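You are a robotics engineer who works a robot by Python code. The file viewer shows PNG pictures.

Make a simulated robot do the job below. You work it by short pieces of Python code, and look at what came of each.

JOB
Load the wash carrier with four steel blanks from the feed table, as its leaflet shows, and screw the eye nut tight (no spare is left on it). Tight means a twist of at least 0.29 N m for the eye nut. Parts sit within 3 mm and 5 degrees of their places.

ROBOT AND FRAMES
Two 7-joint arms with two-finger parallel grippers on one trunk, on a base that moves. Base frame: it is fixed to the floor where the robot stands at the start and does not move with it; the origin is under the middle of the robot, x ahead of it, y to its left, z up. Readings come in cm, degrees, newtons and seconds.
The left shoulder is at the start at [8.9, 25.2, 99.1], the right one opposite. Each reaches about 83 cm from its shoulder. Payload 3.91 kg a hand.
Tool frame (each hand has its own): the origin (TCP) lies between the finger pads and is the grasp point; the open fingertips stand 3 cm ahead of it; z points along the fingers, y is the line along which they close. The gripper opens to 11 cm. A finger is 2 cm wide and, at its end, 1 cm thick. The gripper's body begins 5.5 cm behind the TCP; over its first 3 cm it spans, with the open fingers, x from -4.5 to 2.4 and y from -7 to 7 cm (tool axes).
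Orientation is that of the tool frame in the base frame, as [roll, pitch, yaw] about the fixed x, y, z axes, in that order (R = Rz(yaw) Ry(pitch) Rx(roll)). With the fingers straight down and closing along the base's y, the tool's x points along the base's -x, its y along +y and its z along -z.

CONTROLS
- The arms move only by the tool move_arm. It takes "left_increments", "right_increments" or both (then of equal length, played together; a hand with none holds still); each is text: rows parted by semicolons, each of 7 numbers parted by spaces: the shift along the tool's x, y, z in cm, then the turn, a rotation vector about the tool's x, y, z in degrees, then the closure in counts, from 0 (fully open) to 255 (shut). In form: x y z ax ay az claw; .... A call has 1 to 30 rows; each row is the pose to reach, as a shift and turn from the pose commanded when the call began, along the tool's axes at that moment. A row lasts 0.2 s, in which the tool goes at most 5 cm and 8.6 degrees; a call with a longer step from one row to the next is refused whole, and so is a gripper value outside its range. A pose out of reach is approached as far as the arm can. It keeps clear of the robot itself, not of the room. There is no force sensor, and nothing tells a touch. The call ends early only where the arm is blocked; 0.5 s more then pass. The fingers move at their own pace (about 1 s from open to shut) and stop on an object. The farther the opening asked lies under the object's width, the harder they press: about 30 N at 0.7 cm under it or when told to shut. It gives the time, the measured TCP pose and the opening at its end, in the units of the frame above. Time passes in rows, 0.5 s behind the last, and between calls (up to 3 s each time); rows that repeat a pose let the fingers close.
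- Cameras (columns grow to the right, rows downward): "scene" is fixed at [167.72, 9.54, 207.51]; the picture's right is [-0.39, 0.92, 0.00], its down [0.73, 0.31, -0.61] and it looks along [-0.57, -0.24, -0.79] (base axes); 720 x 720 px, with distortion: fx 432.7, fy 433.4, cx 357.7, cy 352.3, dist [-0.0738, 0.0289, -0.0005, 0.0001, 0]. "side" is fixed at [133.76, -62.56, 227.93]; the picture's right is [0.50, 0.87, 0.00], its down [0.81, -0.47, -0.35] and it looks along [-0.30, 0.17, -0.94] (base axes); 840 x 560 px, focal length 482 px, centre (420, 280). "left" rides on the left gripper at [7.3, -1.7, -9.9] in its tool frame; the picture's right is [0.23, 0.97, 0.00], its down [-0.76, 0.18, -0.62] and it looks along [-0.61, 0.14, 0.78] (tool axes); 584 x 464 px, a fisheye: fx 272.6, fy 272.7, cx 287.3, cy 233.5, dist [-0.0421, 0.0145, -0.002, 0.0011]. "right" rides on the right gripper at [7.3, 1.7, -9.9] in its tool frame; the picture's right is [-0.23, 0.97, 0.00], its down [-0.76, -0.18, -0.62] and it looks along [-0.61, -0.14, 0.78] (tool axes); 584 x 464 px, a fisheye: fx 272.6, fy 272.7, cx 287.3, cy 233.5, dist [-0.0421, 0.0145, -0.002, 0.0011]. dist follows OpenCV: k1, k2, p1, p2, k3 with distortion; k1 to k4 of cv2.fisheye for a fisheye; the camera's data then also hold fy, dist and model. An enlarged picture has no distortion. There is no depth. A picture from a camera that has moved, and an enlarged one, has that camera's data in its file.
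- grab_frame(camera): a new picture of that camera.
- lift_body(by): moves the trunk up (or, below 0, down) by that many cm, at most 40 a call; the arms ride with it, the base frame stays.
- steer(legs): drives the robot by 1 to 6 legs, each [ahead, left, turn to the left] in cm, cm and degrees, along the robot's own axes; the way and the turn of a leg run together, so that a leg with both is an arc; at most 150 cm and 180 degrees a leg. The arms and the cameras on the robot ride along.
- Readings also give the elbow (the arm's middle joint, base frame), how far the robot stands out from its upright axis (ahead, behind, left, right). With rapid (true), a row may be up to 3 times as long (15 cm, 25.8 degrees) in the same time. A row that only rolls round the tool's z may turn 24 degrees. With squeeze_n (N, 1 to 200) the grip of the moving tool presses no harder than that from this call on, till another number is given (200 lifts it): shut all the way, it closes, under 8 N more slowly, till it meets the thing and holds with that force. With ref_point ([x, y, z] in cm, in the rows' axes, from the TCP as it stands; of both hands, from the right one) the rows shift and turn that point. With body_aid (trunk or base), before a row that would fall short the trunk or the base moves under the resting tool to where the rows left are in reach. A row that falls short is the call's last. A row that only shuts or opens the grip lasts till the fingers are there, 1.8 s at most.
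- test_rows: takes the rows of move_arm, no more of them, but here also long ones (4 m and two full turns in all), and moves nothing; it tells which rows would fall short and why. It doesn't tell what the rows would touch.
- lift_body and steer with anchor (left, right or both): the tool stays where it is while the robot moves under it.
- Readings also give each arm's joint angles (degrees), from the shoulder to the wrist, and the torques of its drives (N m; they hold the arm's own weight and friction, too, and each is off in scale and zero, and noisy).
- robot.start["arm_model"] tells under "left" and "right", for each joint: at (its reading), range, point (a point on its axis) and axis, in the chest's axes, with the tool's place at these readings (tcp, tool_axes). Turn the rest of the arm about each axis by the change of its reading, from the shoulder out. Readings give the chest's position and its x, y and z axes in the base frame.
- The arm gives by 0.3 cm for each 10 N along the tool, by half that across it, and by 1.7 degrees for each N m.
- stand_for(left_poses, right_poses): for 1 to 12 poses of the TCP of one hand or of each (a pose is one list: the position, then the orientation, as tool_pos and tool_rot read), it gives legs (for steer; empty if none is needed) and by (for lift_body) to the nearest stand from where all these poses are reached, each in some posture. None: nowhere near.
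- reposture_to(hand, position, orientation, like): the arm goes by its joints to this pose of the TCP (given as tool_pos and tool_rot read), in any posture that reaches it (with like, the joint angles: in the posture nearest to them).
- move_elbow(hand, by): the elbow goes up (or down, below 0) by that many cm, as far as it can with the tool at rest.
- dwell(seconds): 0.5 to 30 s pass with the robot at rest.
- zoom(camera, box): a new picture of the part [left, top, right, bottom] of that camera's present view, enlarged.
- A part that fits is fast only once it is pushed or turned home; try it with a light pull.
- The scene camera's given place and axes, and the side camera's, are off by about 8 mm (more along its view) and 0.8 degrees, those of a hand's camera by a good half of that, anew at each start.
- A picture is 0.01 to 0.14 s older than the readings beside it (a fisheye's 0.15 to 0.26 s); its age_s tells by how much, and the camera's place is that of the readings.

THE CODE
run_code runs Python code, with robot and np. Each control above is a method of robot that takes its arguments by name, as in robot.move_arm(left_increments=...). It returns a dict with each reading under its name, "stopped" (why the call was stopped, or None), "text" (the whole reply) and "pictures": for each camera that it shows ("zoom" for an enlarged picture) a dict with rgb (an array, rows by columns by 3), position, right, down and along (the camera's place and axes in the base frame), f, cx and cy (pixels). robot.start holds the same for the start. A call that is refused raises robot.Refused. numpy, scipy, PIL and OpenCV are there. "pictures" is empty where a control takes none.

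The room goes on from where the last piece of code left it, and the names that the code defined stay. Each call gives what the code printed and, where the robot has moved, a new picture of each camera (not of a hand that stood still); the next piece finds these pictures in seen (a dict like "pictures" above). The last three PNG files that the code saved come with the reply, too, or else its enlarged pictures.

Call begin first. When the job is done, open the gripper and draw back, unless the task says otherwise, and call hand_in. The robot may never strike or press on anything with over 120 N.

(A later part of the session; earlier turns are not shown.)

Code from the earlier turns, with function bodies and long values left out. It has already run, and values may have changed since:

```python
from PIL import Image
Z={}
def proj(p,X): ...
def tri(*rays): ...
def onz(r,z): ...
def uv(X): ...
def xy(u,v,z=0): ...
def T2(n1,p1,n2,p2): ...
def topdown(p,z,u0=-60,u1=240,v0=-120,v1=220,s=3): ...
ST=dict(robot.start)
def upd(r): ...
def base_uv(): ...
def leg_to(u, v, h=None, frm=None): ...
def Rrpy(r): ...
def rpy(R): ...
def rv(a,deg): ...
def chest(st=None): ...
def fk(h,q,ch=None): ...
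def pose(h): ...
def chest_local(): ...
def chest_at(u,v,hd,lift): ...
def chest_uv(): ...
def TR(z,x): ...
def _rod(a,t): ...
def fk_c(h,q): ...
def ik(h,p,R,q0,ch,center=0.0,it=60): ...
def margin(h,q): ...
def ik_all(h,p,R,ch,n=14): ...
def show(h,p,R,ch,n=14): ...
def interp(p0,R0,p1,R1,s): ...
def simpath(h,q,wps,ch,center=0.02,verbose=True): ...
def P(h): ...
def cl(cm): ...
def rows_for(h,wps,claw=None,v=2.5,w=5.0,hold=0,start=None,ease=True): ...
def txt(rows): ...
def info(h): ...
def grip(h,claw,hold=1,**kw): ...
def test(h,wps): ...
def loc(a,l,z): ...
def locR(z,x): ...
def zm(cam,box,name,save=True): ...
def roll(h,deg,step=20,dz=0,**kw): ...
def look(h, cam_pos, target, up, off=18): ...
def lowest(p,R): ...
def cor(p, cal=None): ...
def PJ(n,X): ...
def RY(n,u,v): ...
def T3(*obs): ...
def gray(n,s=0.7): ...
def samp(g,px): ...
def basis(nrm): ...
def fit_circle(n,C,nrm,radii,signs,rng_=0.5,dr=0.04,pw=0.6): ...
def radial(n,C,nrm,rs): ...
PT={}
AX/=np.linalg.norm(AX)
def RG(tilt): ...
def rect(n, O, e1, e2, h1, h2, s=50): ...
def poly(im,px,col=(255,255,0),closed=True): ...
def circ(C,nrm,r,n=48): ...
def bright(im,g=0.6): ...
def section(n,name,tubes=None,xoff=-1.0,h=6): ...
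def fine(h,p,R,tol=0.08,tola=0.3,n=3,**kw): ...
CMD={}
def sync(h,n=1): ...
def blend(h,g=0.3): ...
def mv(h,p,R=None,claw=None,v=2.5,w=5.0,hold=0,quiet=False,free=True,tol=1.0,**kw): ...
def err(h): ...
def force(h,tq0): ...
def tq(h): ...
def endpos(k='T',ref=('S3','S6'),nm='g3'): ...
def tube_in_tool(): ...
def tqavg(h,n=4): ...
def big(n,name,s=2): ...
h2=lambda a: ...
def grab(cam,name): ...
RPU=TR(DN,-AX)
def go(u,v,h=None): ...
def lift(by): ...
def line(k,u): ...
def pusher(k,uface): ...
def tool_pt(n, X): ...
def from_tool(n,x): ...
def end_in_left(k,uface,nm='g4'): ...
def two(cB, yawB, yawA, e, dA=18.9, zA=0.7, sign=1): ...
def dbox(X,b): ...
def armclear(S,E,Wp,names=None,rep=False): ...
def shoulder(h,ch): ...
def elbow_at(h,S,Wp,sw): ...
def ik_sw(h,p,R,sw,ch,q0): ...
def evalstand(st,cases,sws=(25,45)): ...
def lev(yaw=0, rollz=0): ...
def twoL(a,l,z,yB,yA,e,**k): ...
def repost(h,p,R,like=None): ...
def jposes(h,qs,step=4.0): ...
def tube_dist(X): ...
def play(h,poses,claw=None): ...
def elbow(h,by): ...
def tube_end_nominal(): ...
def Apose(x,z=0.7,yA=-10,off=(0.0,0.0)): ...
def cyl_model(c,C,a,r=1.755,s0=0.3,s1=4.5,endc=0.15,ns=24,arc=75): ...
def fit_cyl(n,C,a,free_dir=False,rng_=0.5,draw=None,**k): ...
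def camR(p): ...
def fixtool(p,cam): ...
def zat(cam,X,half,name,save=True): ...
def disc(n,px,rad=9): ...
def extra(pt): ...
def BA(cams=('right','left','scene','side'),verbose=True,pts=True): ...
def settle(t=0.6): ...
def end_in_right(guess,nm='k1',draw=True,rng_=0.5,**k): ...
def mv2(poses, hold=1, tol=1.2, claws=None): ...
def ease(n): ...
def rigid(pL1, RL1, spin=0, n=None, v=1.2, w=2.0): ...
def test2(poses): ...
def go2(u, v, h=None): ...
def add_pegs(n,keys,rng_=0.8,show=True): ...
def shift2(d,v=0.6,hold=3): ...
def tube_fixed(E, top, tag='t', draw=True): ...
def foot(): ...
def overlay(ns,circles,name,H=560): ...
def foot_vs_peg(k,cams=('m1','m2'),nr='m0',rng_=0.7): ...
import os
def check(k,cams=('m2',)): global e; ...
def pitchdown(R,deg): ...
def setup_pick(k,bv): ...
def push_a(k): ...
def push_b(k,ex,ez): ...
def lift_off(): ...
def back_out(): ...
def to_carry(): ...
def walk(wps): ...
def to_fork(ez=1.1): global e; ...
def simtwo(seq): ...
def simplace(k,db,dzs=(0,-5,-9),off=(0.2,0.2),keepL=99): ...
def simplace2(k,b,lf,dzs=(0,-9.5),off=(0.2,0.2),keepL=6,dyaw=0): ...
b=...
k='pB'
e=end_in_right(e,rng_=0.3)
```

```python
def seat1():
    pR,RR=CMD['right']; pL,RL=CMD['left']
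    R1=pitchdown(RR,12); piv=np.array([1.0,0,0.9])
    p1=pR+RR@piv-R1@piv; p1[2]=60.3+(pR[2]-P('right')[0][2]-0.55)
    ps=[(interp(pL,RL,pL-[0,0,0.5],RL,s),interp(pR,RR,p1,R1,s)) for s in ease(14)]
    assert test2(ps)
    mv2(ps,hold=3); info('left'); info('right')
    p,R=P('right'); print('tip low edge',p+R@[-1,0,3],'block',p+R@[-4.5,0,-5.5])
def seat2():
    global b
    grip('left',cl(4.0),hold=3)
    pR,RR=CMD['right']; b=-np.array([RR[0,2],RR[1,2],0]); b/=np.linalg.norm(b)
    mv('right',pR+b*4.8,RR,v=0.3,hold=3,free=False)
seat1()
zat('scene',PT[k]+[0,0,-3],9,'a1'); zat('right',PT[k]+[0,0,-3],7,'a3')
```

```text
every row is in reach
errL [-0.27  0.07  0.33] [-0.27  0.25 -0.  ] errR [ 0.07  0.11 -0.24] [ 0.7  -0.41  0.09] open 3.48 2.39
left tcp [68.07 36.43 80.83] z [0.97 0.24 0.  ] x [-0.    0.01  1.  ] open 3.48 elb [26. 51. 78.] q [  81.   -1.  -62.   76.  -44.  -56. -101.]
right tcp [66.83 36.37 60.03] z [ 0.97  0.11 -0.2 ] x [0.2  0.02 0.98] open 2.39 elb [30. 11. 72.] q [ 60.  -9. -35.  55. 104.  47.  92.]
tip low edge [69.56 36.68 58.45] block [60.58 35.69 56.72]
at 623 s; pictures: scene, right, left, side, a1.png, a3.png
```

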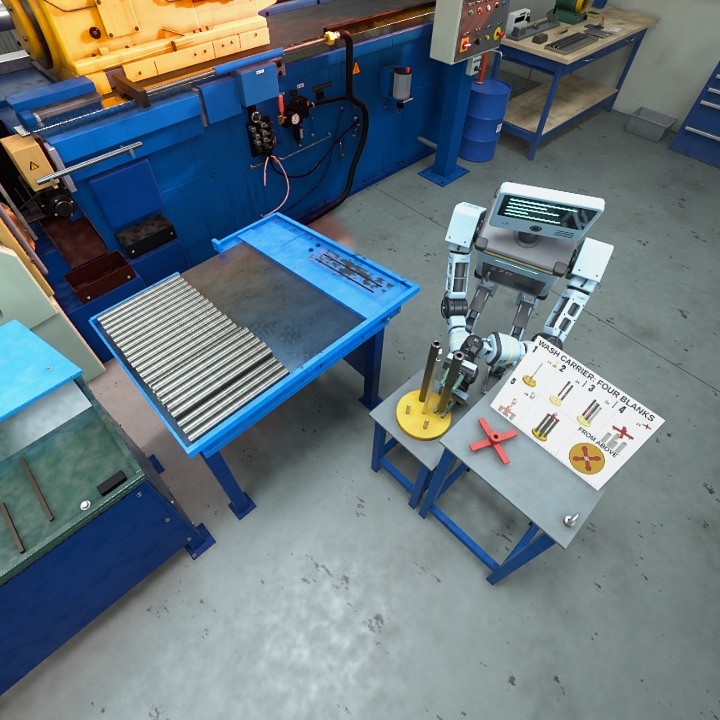

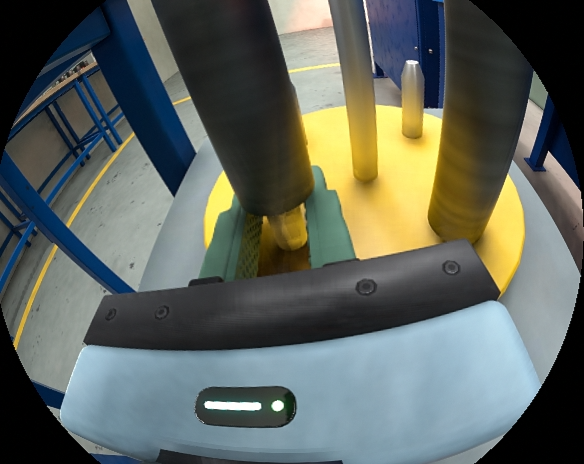

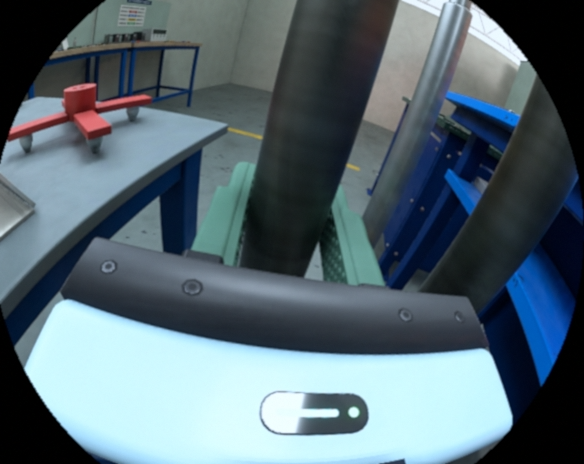

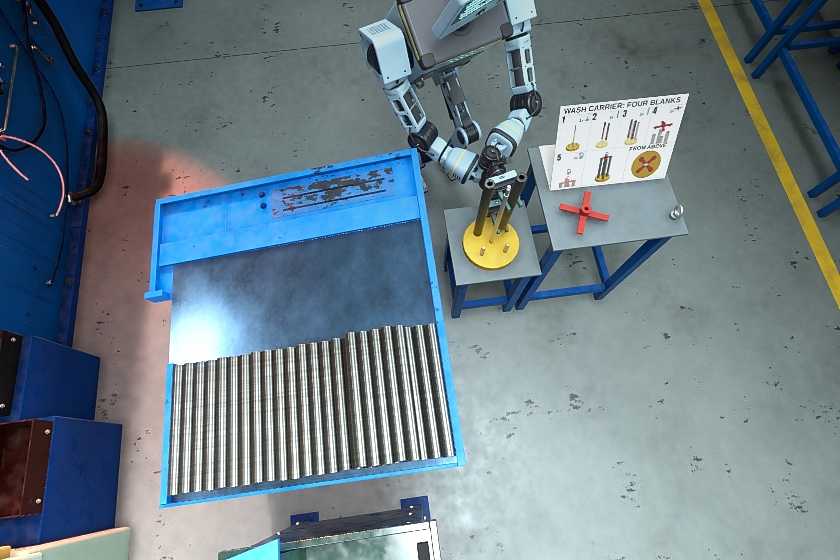

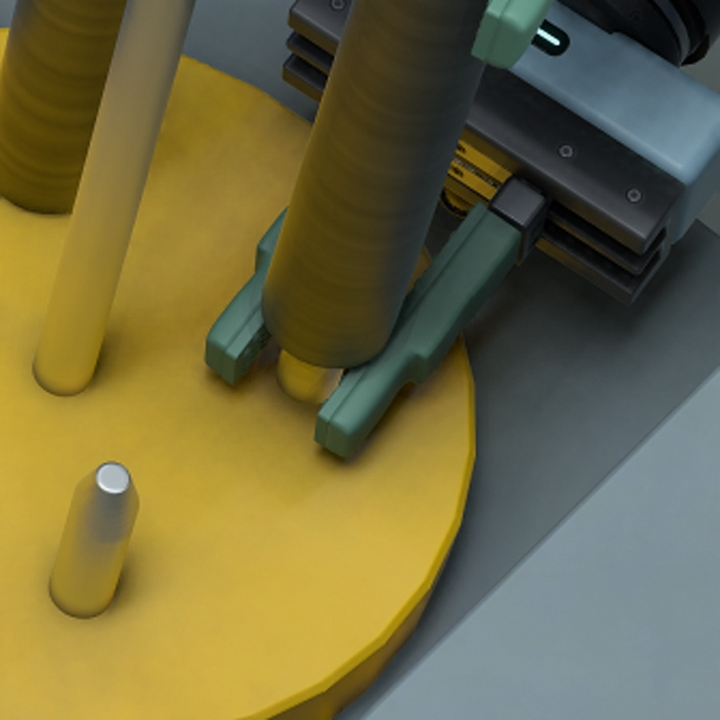

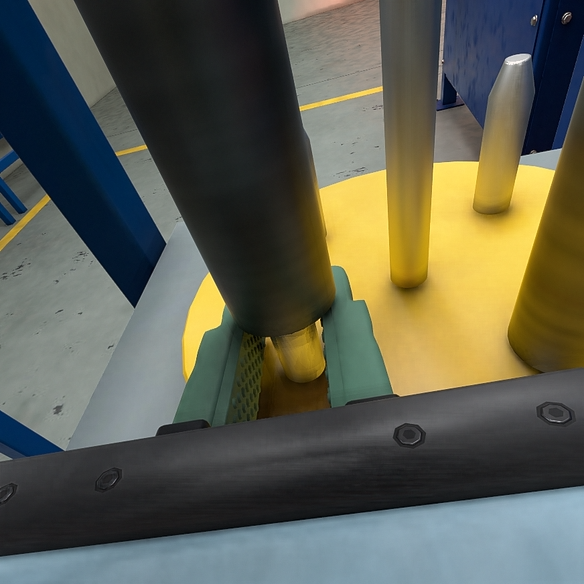

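```python
seat2()
zat('scene',PT[k]+[0,0,-3],9,'a1'); zat('right',PT[k]+[0,0,-3],7,'a3')
```

```text
left opening 3.98
right tcp [62.1  35.87 60.2 ] z [ 0.97  0.11 -0.2 ] x [0.2  0.02 0.98] open 2.33 elb [26.  9. 70.] q [ 52.  -9. -36.  66. 104.  49.  86.]
at 629 s; pictures: scene, right, left, side, a1.png, a3.png
```

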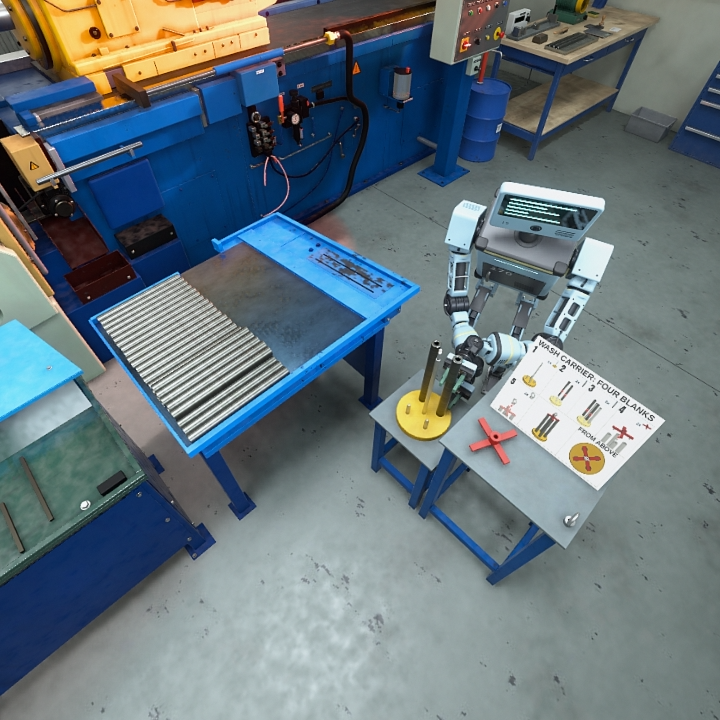

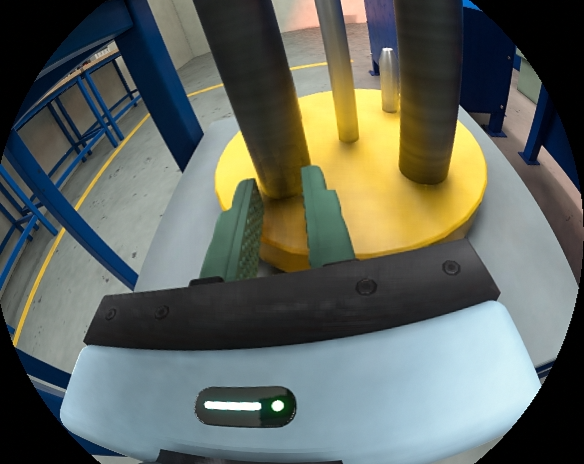

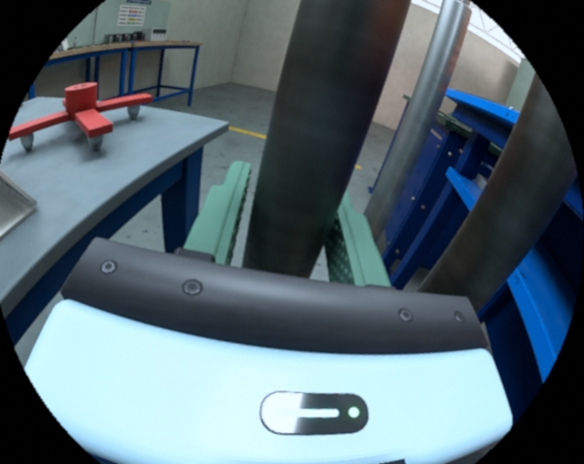

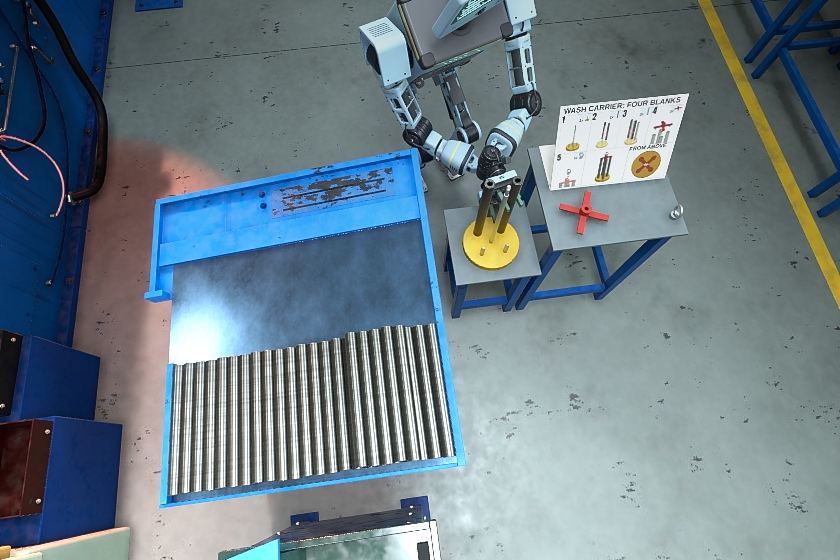

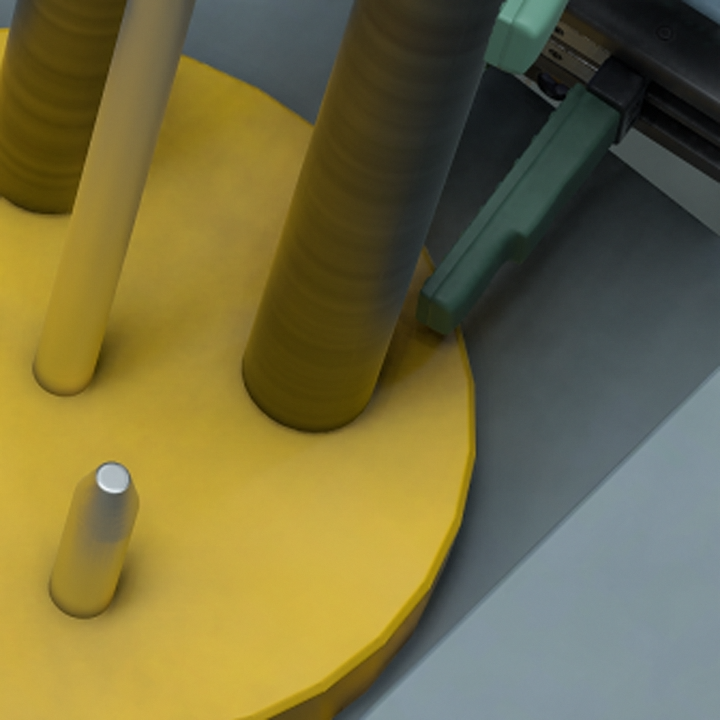

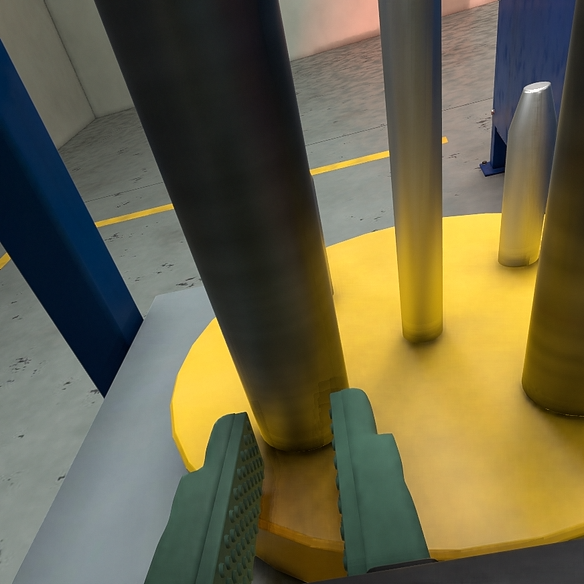

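```python
zat('left',np.array([76,59.5,82.]),11,'sp1')
def leave():
    grip('left',cl(4.6),hold=2); sync('left'); sync('right')
    pL,RL=CMD['left']
    mv('left',pL-RL[:,2]*6.5,RL,v=1.0,hold=1)
    pR,RR=CMD['right']
    mv('right',pR+b*2+[0,0,3],RR,v=1.0,hold=1)
leave()
go(-30,16,19); settle()
zat('side',PT['post']+[0,0,-18],24,'a2'); zat('scene',PT['post']+[0,0,-18],24,'a1')
```

```text
left opening 4.57
left tcp [61.69 35.04 80.45] z [0.97 0.24 0.  ] x [-0.   -0.01  1.  ] open 4.57 elb [22. 53. 75.] q [  75.    3.  -65.   91.  -46.  -64. -106.]
right tcp [60.1  35.6  63.24] z [ 0.97  0.11 -0.21] x [0.21 0.02 0.98] open 2.33 elb [24.  8. 69.] q [ 48.  -9. -36.  77. 108.  51.  78.]
base uv [-30.3  15.9  19. ] [65.6, 32.0, 32.0, 31.5]
at 637 s; pictures: scene, right, left, side, sp1.png, a2.png, a1.png
```

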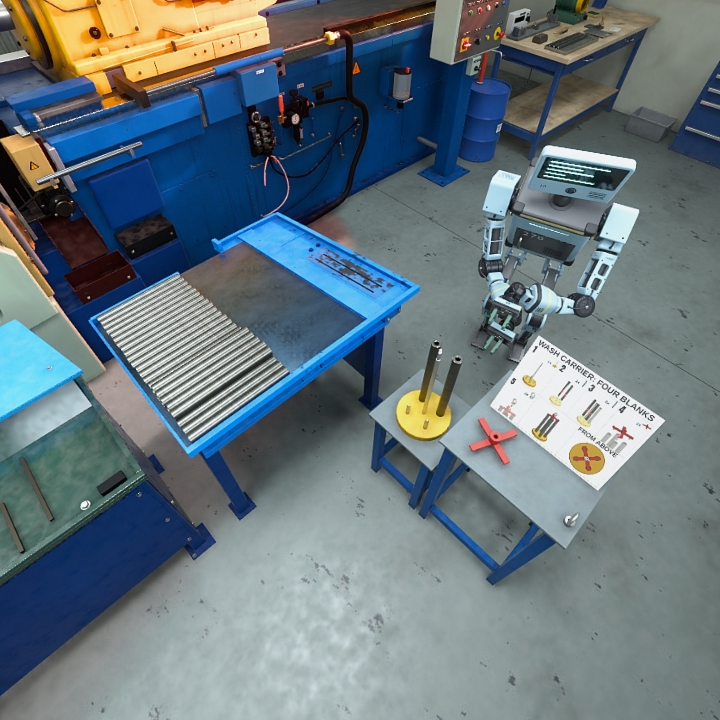

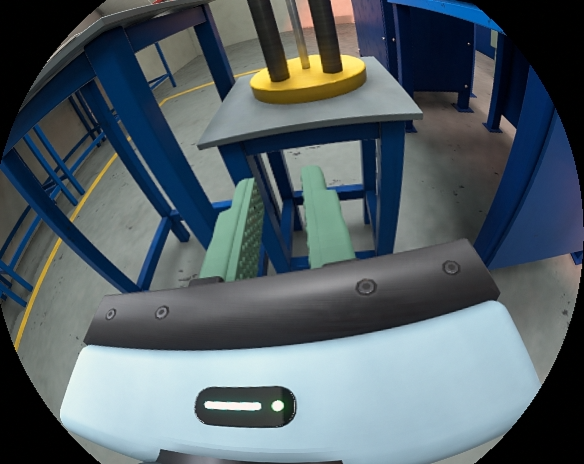

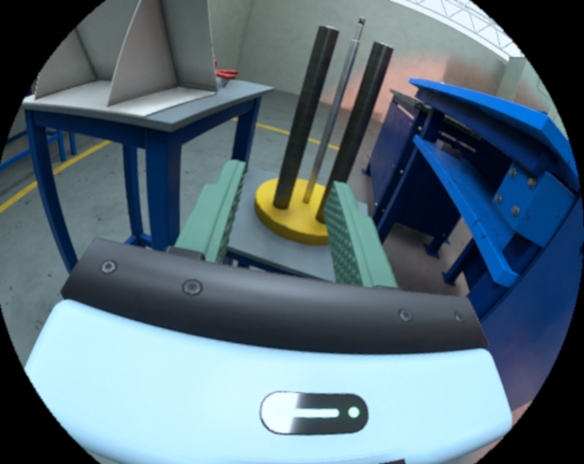

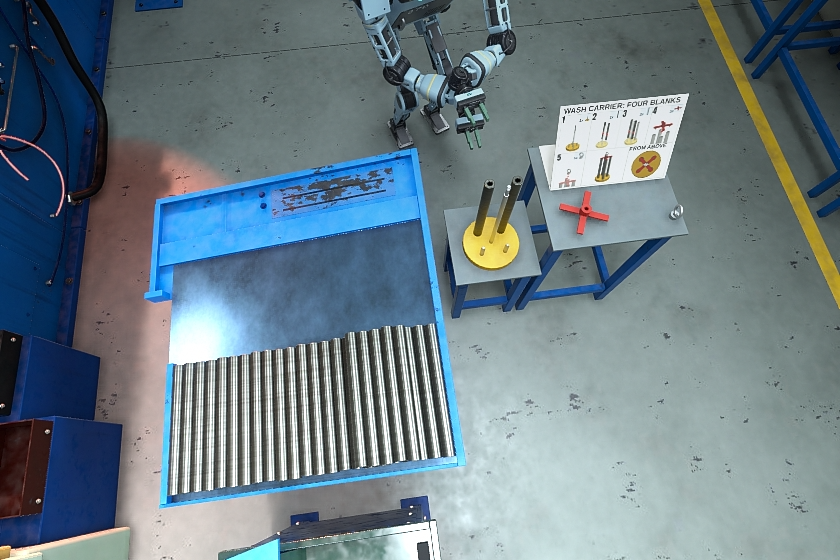

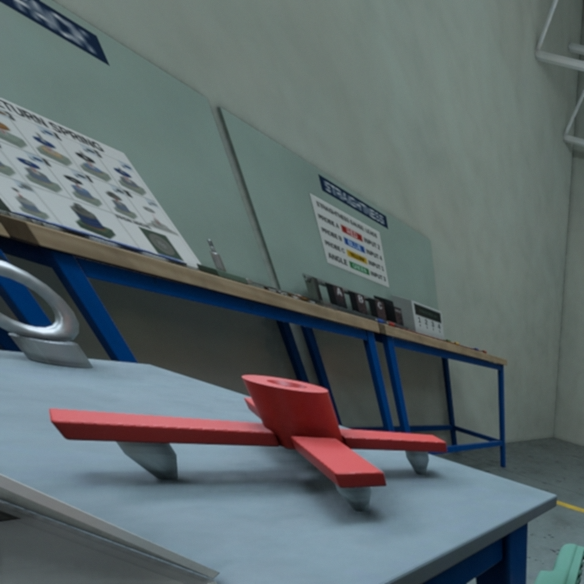

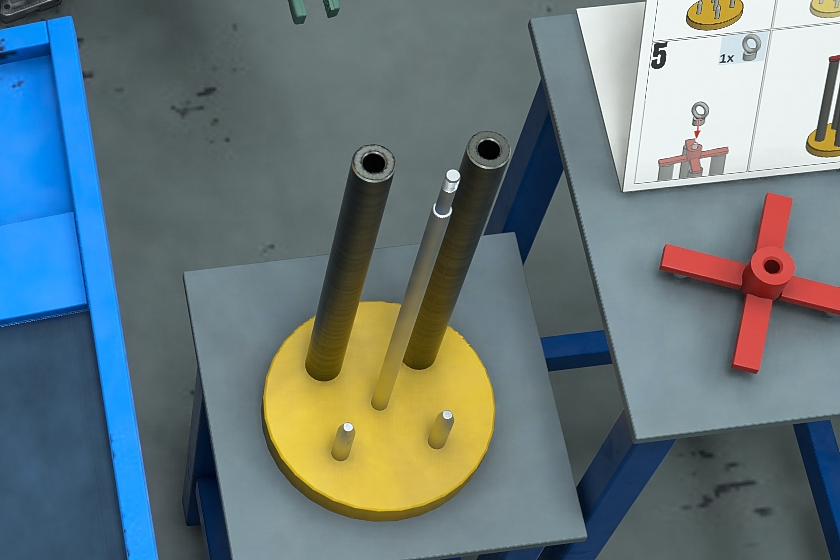

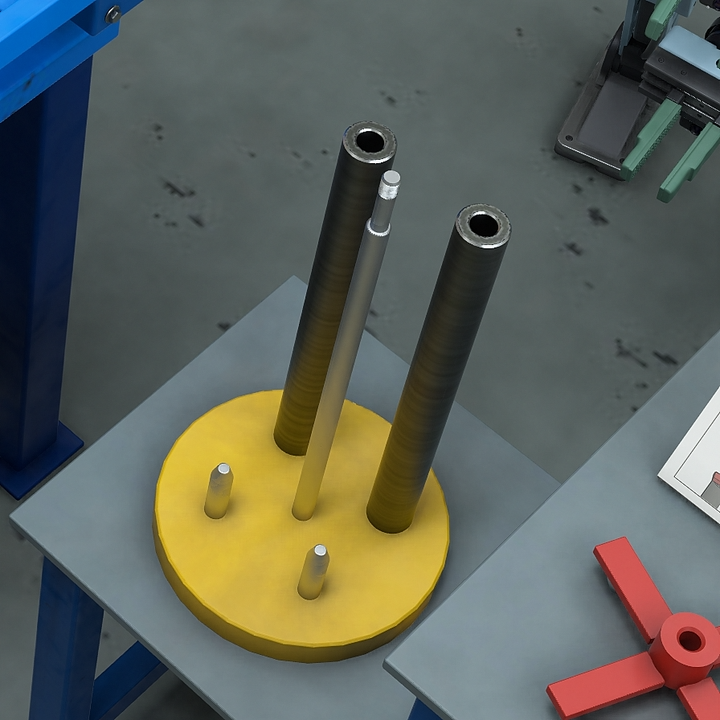

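```python
def neutral():
    mv('right',loc(55,-24,78),lev(5,90),v=3,w=6,hold=1)
    mv('left',loc(57,14,90),lev(4,0),v=3,w=6,hold=1)
go(-34,14.5,-40); neutral(); go(-34,14.5,-90)
for wp in [(-32,90),(-32,168),(40,168),(110,168),(160,168),(165,100)]:
    r=go(wp[0],wp[1],-90)
    if r.get('stopped'): print(r['text'][:300]); break
def to_pusher():
    lift(124.8-ST['chest position'][2]); grip('right',255,hold=2)
    repost('right',loc(52,-28,110),RPU,like=[100,45,-90,95,-80,85,135])
to_pusher()
```

```text
base uv [-33.7  14.6 -39.7] [65.6, 32.0, 32.0, 31.5]
right tcp [ -6.73 -38.86  77.96] z [ 0.82 -0.57  0.  ] x [0. 0. 1.] open 2.33 elb [-52. -26.  72.] q [ 35.  33. -24. 124. 145.  36.  61.]
left tcp [ 19.28 -11.07  89.97] z [ 0.81 -0.59 -0.  ] x [0.59 0.81 0.  ] open 4.57 elb [ 0. 23. 69.] q [ 52.   8. -30. 129. -34. -63. -56.]
base uv [-33.9  14.2 -89.6] [59.9, 32.0, 35.3, 50.0]
base uv [-31.5  89.8 -91.1] [59.9, 32.0, 35.2, 50.0]
base uv [-32.1 167.9 -89.8] [59.9, 32.0, 35.3, 50.0]
base uv [ 40.  167.4 -90. ] [59.9, 32.0, 35.3, 50.0]
base uv [109.8 168.4 -90.1] [59.9, 32.0, 35.3, 49.9]
base uv [161.  167.6 -90.1] [59.9, 32.0, 35.3, 49.9]
base uv [164.5 100.5 -90.4] [60.0, 32.0, 35.3, 50.0]
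chest z 124.68 [-49.6, 1.8]
right opening 0.02
(array([-0.07,  0.01,  0.04]), array([-0.2 , -0.  ,  0.14]))
right tcp [136.1   48.72 110.04] z [ 0. -0. -1.] x [-1.   -0.01  0.  ] open 0.02 elb [118.  73. 127.] q [109.  45. -92.  88. -85.  93. 132.]
at 691 s; pictures: scene, right, left, side
```

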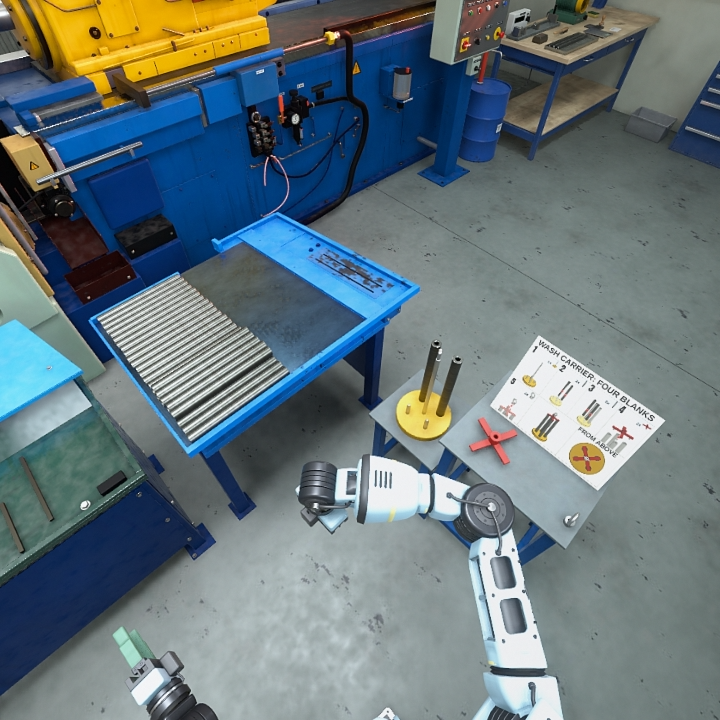

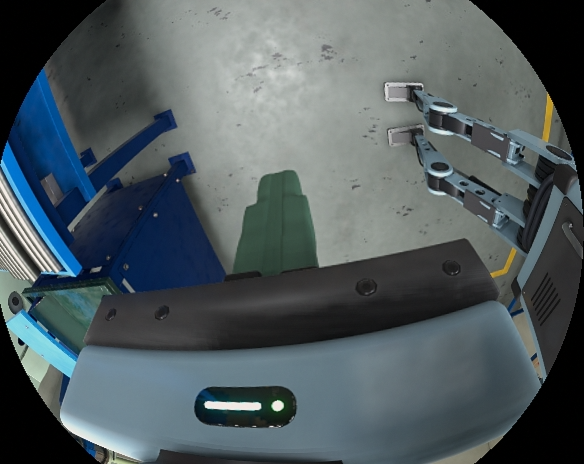

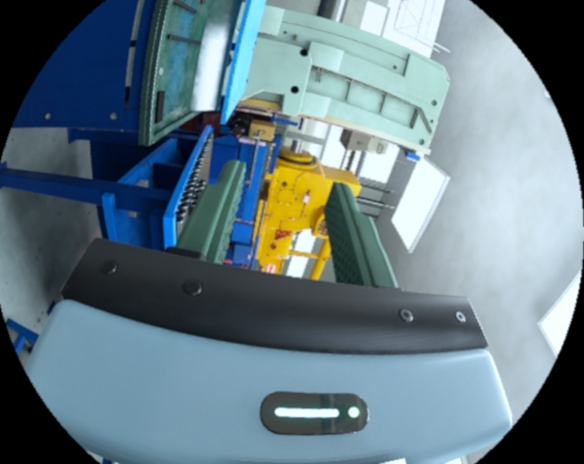

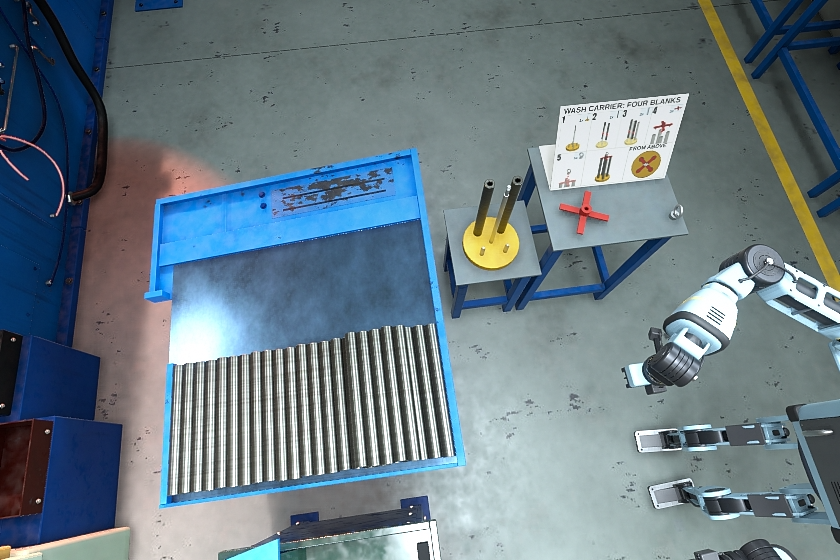

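```python
k='S2'
setup_pick(k,49.5)
def see_near(k,ks):
    zat('right',PT[k],6,'a3')
    im=Z['a3']['rgb'].copy()
    for kk in ks:
        for r in(0.9,1.75): poly(im,PJ('a3',circ(PT[kk],AX,r)))
    Image.fromarray(im).save('a3.png')
see_near(k,('S2','S3'))
```

```text
base uv [140.2  79.8 -89.9] [59.0, 28.0, 41.6, 53.5]
base uv [137.9  49.2 -89.9] [59.0, 28.0, 41.6, 53.4]
left tcp [158.4   -7.25 107.9 ] z [ 0.01 -1.    0.  ] x [ 1.    0.01 -0.  ] open 6.01 elb [172.  36.  94.] q [ 28.  17. -22. 115. -26. -44. -48.]
right tcp [108.69  -7.77 106.86] z [-0.   -0.01 -1.  ] x [-1.   -0.01  0.  ] open 0.02 elb [ 94.  19. 126.] q [105.  39. -93.  73. -87.  90. 123.]
left tcp [158.34  -7.38  95.75] z [ 0.01 -1.    0.  ] x [1.   0.01 0.  ] open 6.01 elb [167.  41.  92.] q [ 18.   8. -16.  99. -46. -22. -37.]
left tcp [157.57  -7.27  95.75] z [ 0.01 -1.    0.  ] x [1.   0.01 0.  ] open 6.01 elb [166.  41.  91.] q [ 18.   6. -16.  99. -47. -22. -37.]
at 703 s; pictures: scene, right, left, side, a3.png
```

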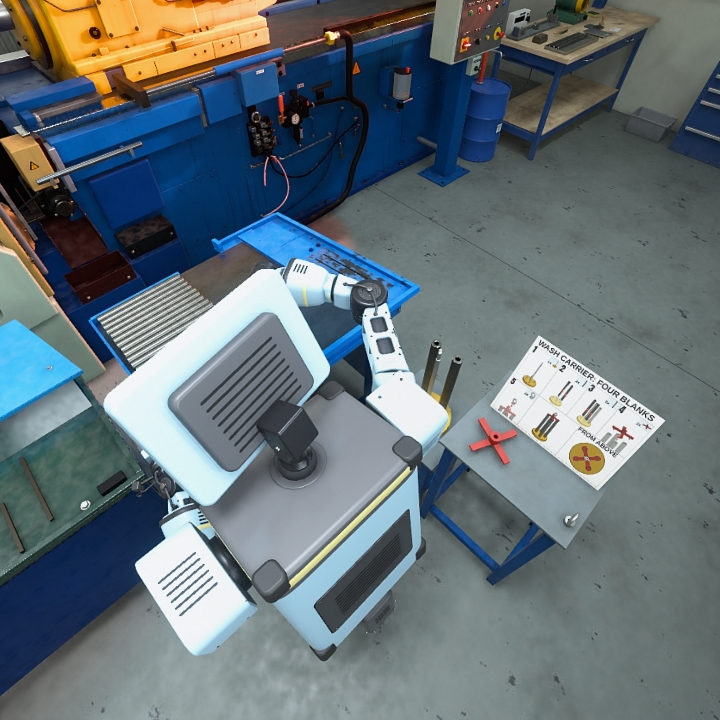

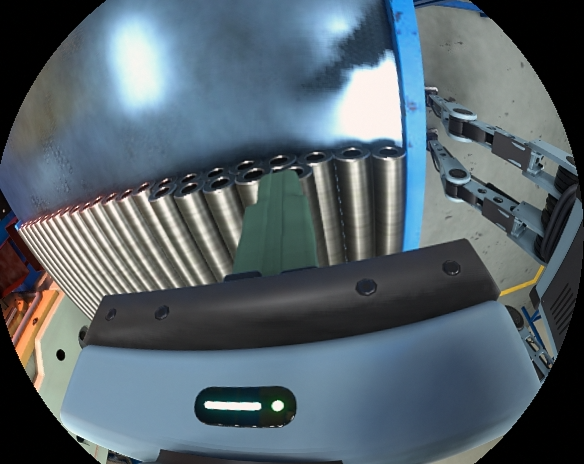

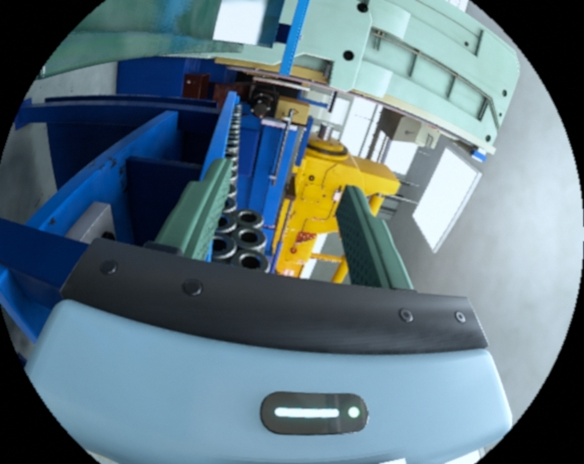

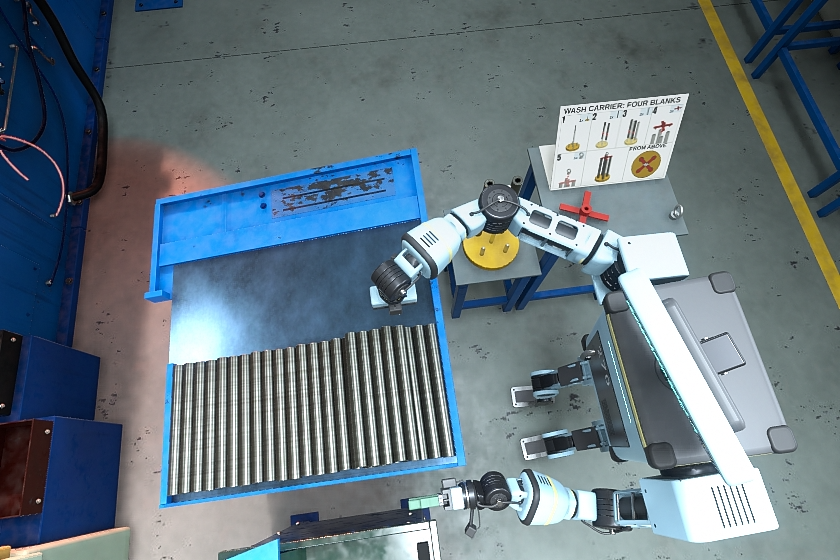

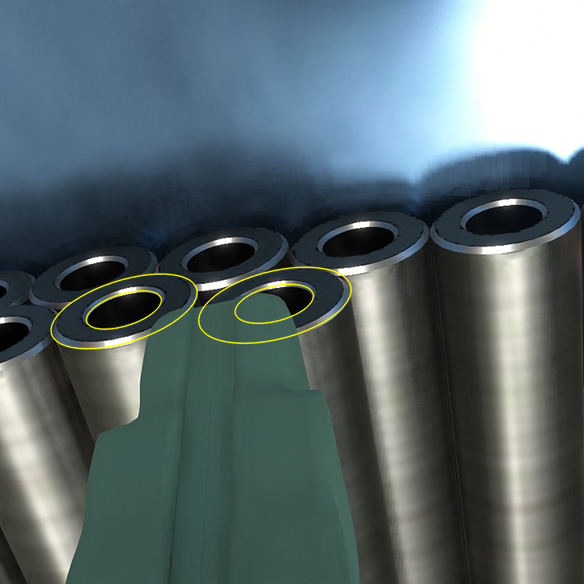

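```python
eL=push_a(k)
```

```text
right tcp [108.81  -7.54  98.11] z [-0.   -0.01 -1.  ] x [-1.   -0.01  0.  ] open 0.02 elb [ 94.  19. 122.] q [ 97.  39. -95.  72. -91.  81. 123.]
right tcp [111.86  -7.54  98.17] z [-0.  0. -1.] x [-1.   -0.01  0.  ] open 0.02 elb [ 96.  18. 122.] q [ 97.  35. -94.  72. -91.  82. 126.]
right tcp [122.41  -7.51  98.21] z [-0.  0. -1.] x [-1.   -0.01  0.  ] open 0.02 elb [102.  16. 122.] q [ 98.  23. -96.  69. -91.  82. 136.]
end in tool [1.79 0.16 0.39] du 1.1102230246251565e-16
at 710 s; pictures: scene, right, side, g4.png
```

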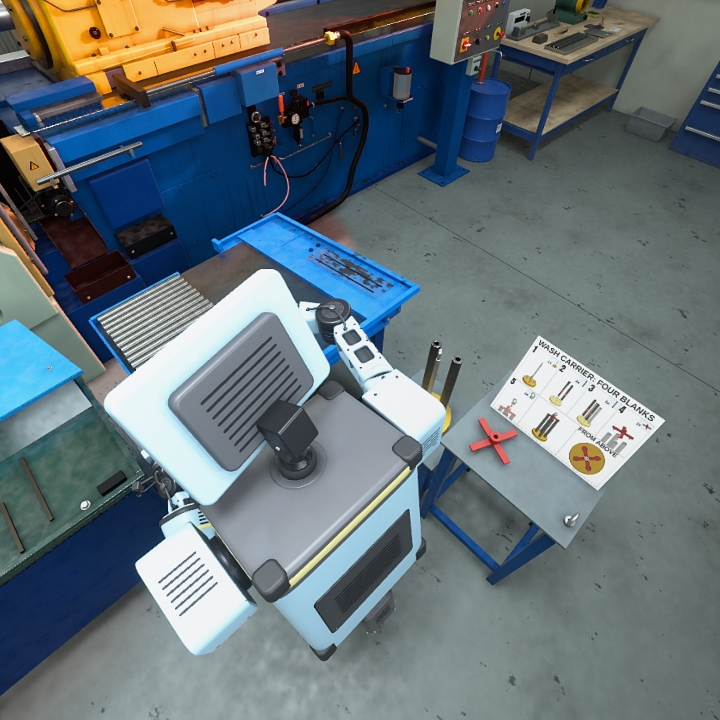

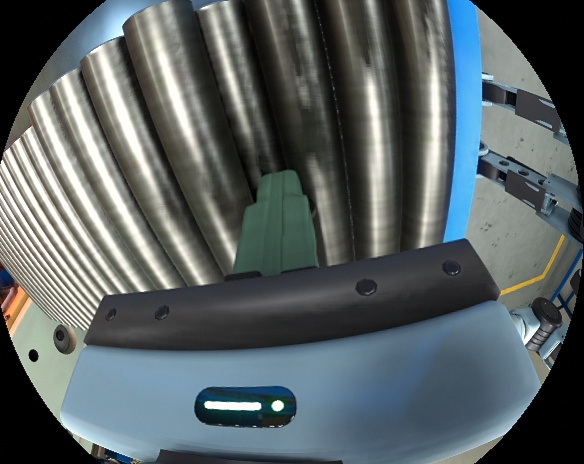

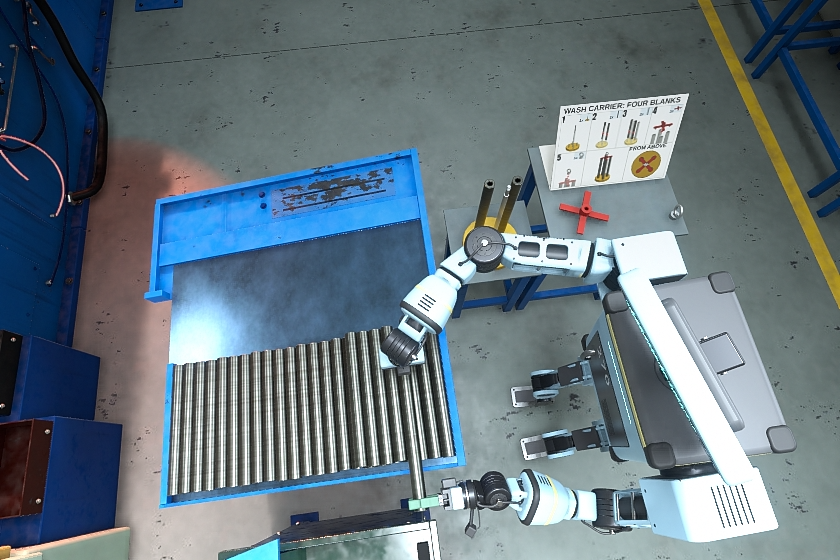

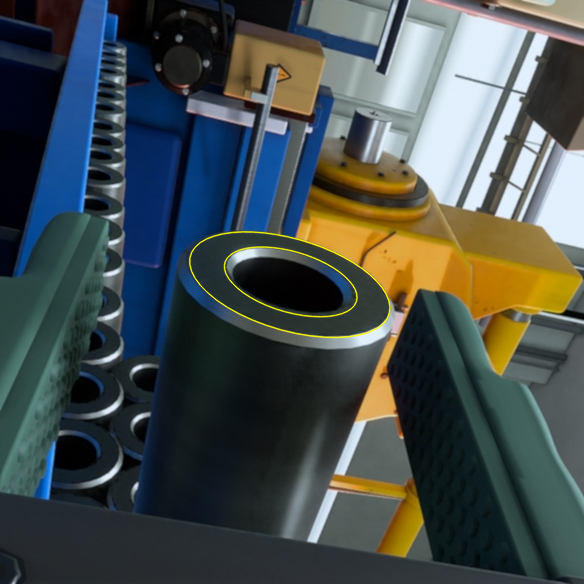

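```python
pL,RL=CMD['left']; mv('left',pL+RL[:,1]*0.12,RL,v=0.3,hold=1,free=False)
push_b(k,eL[0],eL[2])
zat('side',line(k,150),26,'a1')
lift_off()
zat('side',P('left')[0],26,'a2')
```

```text
left tcp [157.56  -7.21  96.05] z [ 0.01 -1.    0.  ] x [1.   0.01 0.  ] open 6.01 elb [166.  41.  92.] q [ 18.   7. -16. 100. -46. -22. -38.]
left tcp [157.67  -7.46  95.92] z [ 0.01 -1.    0.  ] x [1.   0.01 0.  ] open 6.01 elb [166.  41.  91.] q [ 18.   7. -16. 100. -46. -22. -38.]
left opening 3.69
right tcp [136.03  -7.4   98.29] z [ 0.  0. -1.] x [-1.   -0.01 -0.  ] open 0.02 elb [114.  14. 121.] q [ 97.   3. -95.  54. -91.  83. 141.]
left tcp [157.64  -7.45  96.  ] z [ 0.01 -1.   -0.  ] x [ 1.    0.01 -0.  ] open 3.64 elb [167.  41.  92.] q [ 18.   7. -17. 100. -45. -23. -38.]
right tcp [138.38  -7.59  98.14] z [-0.  0. -1.] x [-1.   -0.01  0.  ] open 0.02 elb [117.  14. 121.] q [ 96.  -2. -95.  48. -91.  83. 140.]
left opening 3.49
near end in left tool x -18.34307902893433
right tcp [135.58  -7.51  98.05] z [-0.    0.01 -1.  ] x [-1.   -0.01  0.  ] open 0.02 elb [114.  14. 121.] q [ 97.   4. -95.  55. -91.  83. 141.]
right tcp [130.54  -7.38 107.03] z [ 0.  0. -1.] x [-1.   -0.01 -0.  ] open 0.02 elb [108.  14. 126.] q [104.  13. -91.  64. -87.  91. 141.]
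left tcp [157.59  -7.17  98.45] z [ 0.01 -1.   -0.  ] x [ 1.    0.01 -0.  ] open 3.49 elb [168.  40.  92.] q [ 20.  10. -19. 104. -40. -28. -40.]
left tcp [157.56  -7.52 110.48] z [ 0.01 -1.   -0.  ] x [ 1.    0.01 -0.  ] open 3.49 elb [171.  34.  95.] q [ 31.  17. -23. 117. -23. -49. -51.]
right tcp [110.07  -2.7  112.14] z [ 0.  0. -1.] x [-1.   -0.01 -0.  ] open 0.02 elb [ 91.  22. 128.] q [110.  45. -90.  88. -84.  96. 133.]
at 732 s; pictures: scene, right, left, side, a1.png, a2.png
```

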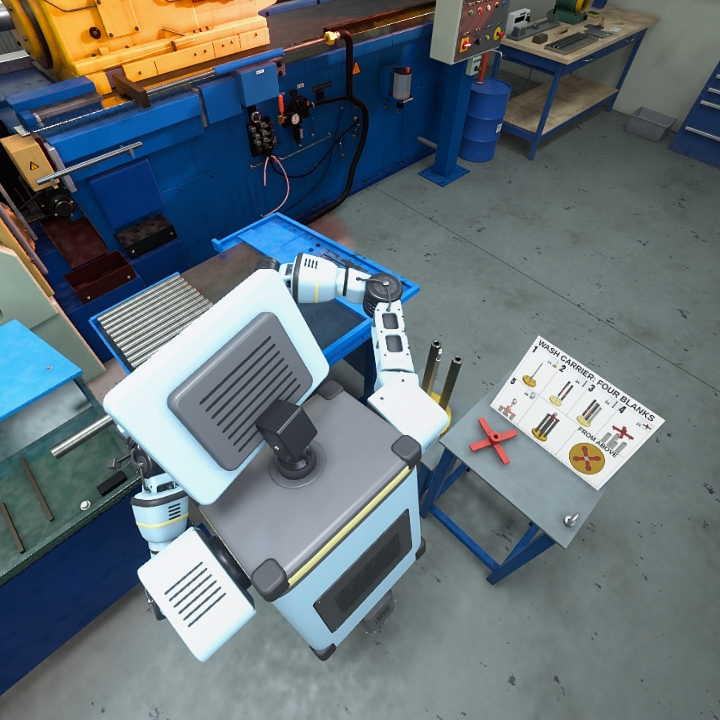

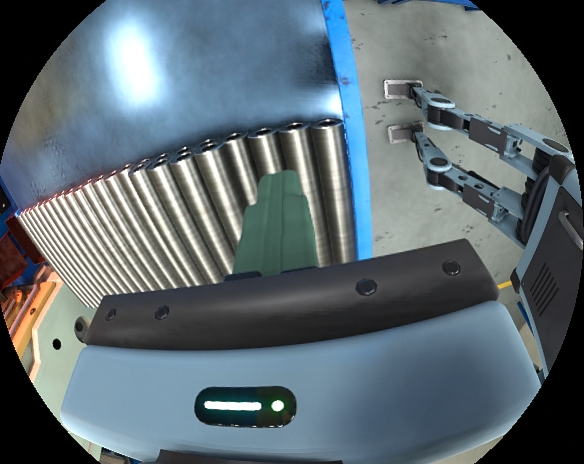

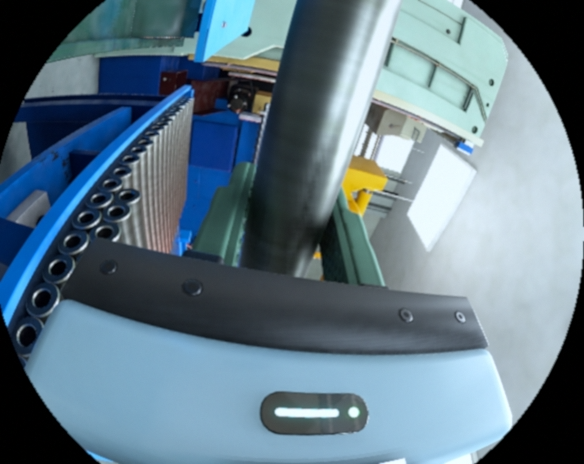

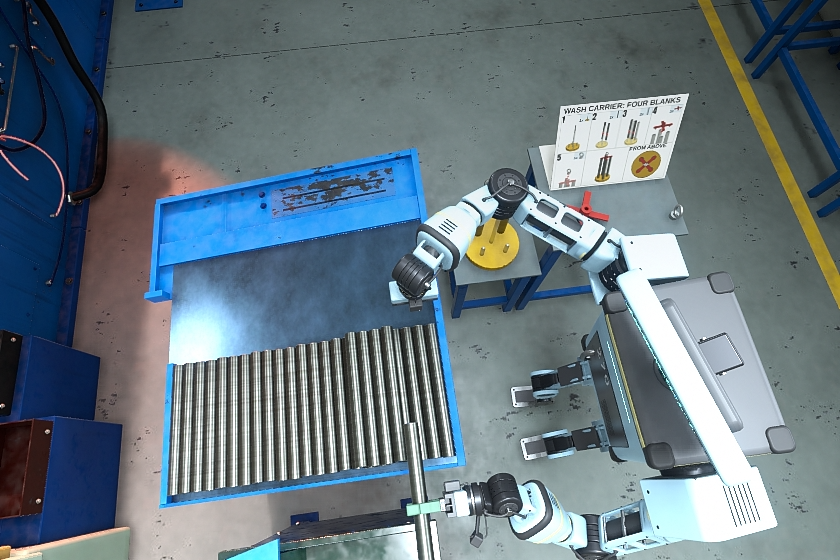

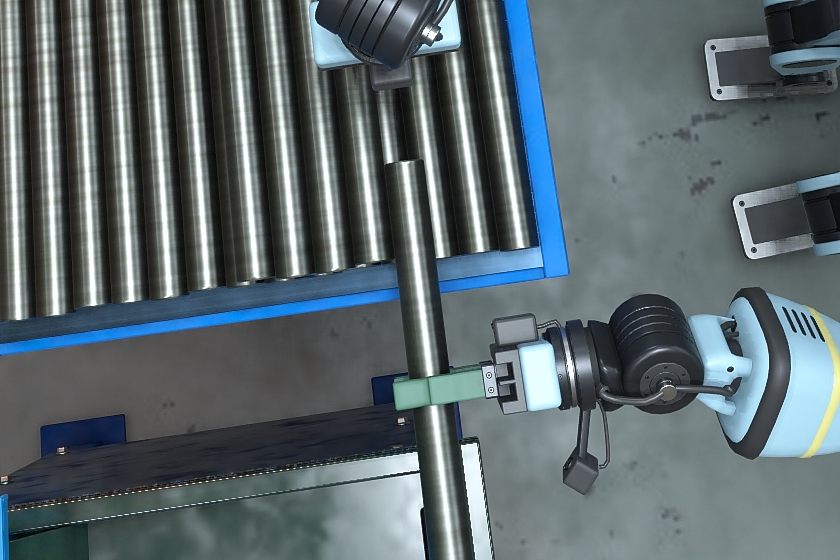

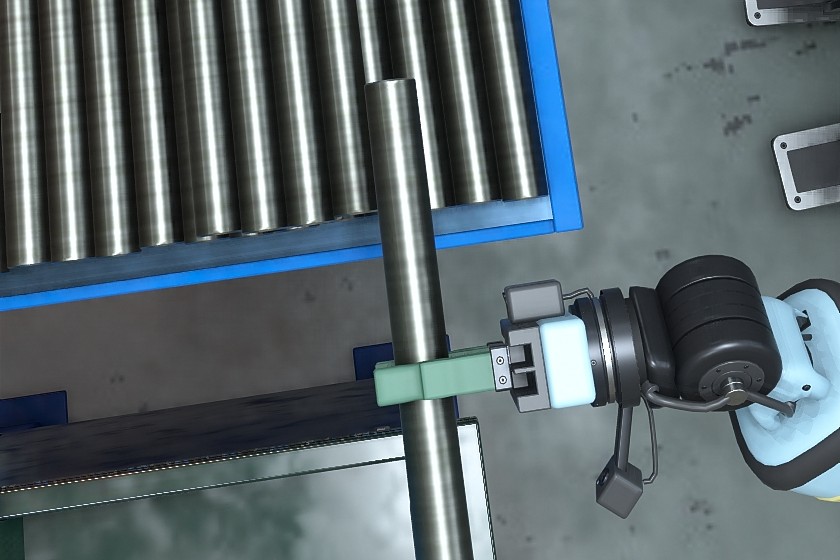

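```python
back_out(); e=to_carry()
```

```text
base uv [139.9  80.3 -89.7] [59.8, 28.0, 40.5, 53.3]
base uv [164.9 100.  -90.2] [59.7, 28.0, 40.5, 53.3]
left tcp [188.64  39.86 109.96] z [ 0. -1. -0.] x [ 1.  0. -0.] open 3.49 elb [201.  83.  97.] q [ 34.  22. -20. 111. -17. -43. -50.]
(array([ 0.06, -0.11, -0.13]), array([-0.26,  0.15, -0.  ]))
right tcp [138.73  44.98 101.87] z [ 0.08 -1.    0.  ] x [0. 0. 1.] open 0.02 elb [118.  88. 101.] q [ 30.  44. -38. 112. 142.  38.  81.]
right tcp [132.51  43.24 108.04] z [ 0.1  -0.99 -0.01] x [0.99 0.1  0.  ] open 5.49 elb [111.  85. 113.] q [ 55.  64. -61. 113. 150.  40.  10.]
chest z 100.76 [-25.5, 25.9]
left tcp [169.54  40.97  86.88] z [ 0.1  -0.99 -0.  ] x [0.99 0.1  0.  ] open 3.49 elb [185.  78.  69.] q [ 55.  -5. -39. 113. -52. -62. -48.]
right tcp [143.84  39.11  86.77] z [ 0.1  -0.98  0.17] x [ 1.   0.1 -0. ] open 5.49 elb [119.  77.  78.] q [ 64.  42. -45. 120. 141.  48. -10.]
right tcp [148.76  39.57  86.72] z [ 0.1  -0.98  0.17] x [ 1.   0.1 -0. ] open 5.49 elb [123.  75.  76.] q [ 66.  35. -49. 120. 139.  52. -16.]
end in right tool [ 2.44 -0.08  0.59] score 2.35 in left tool [-18.38  -0.1   -0.11]
at 762 s; pictures: scene, right, left, side, k1.png
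```

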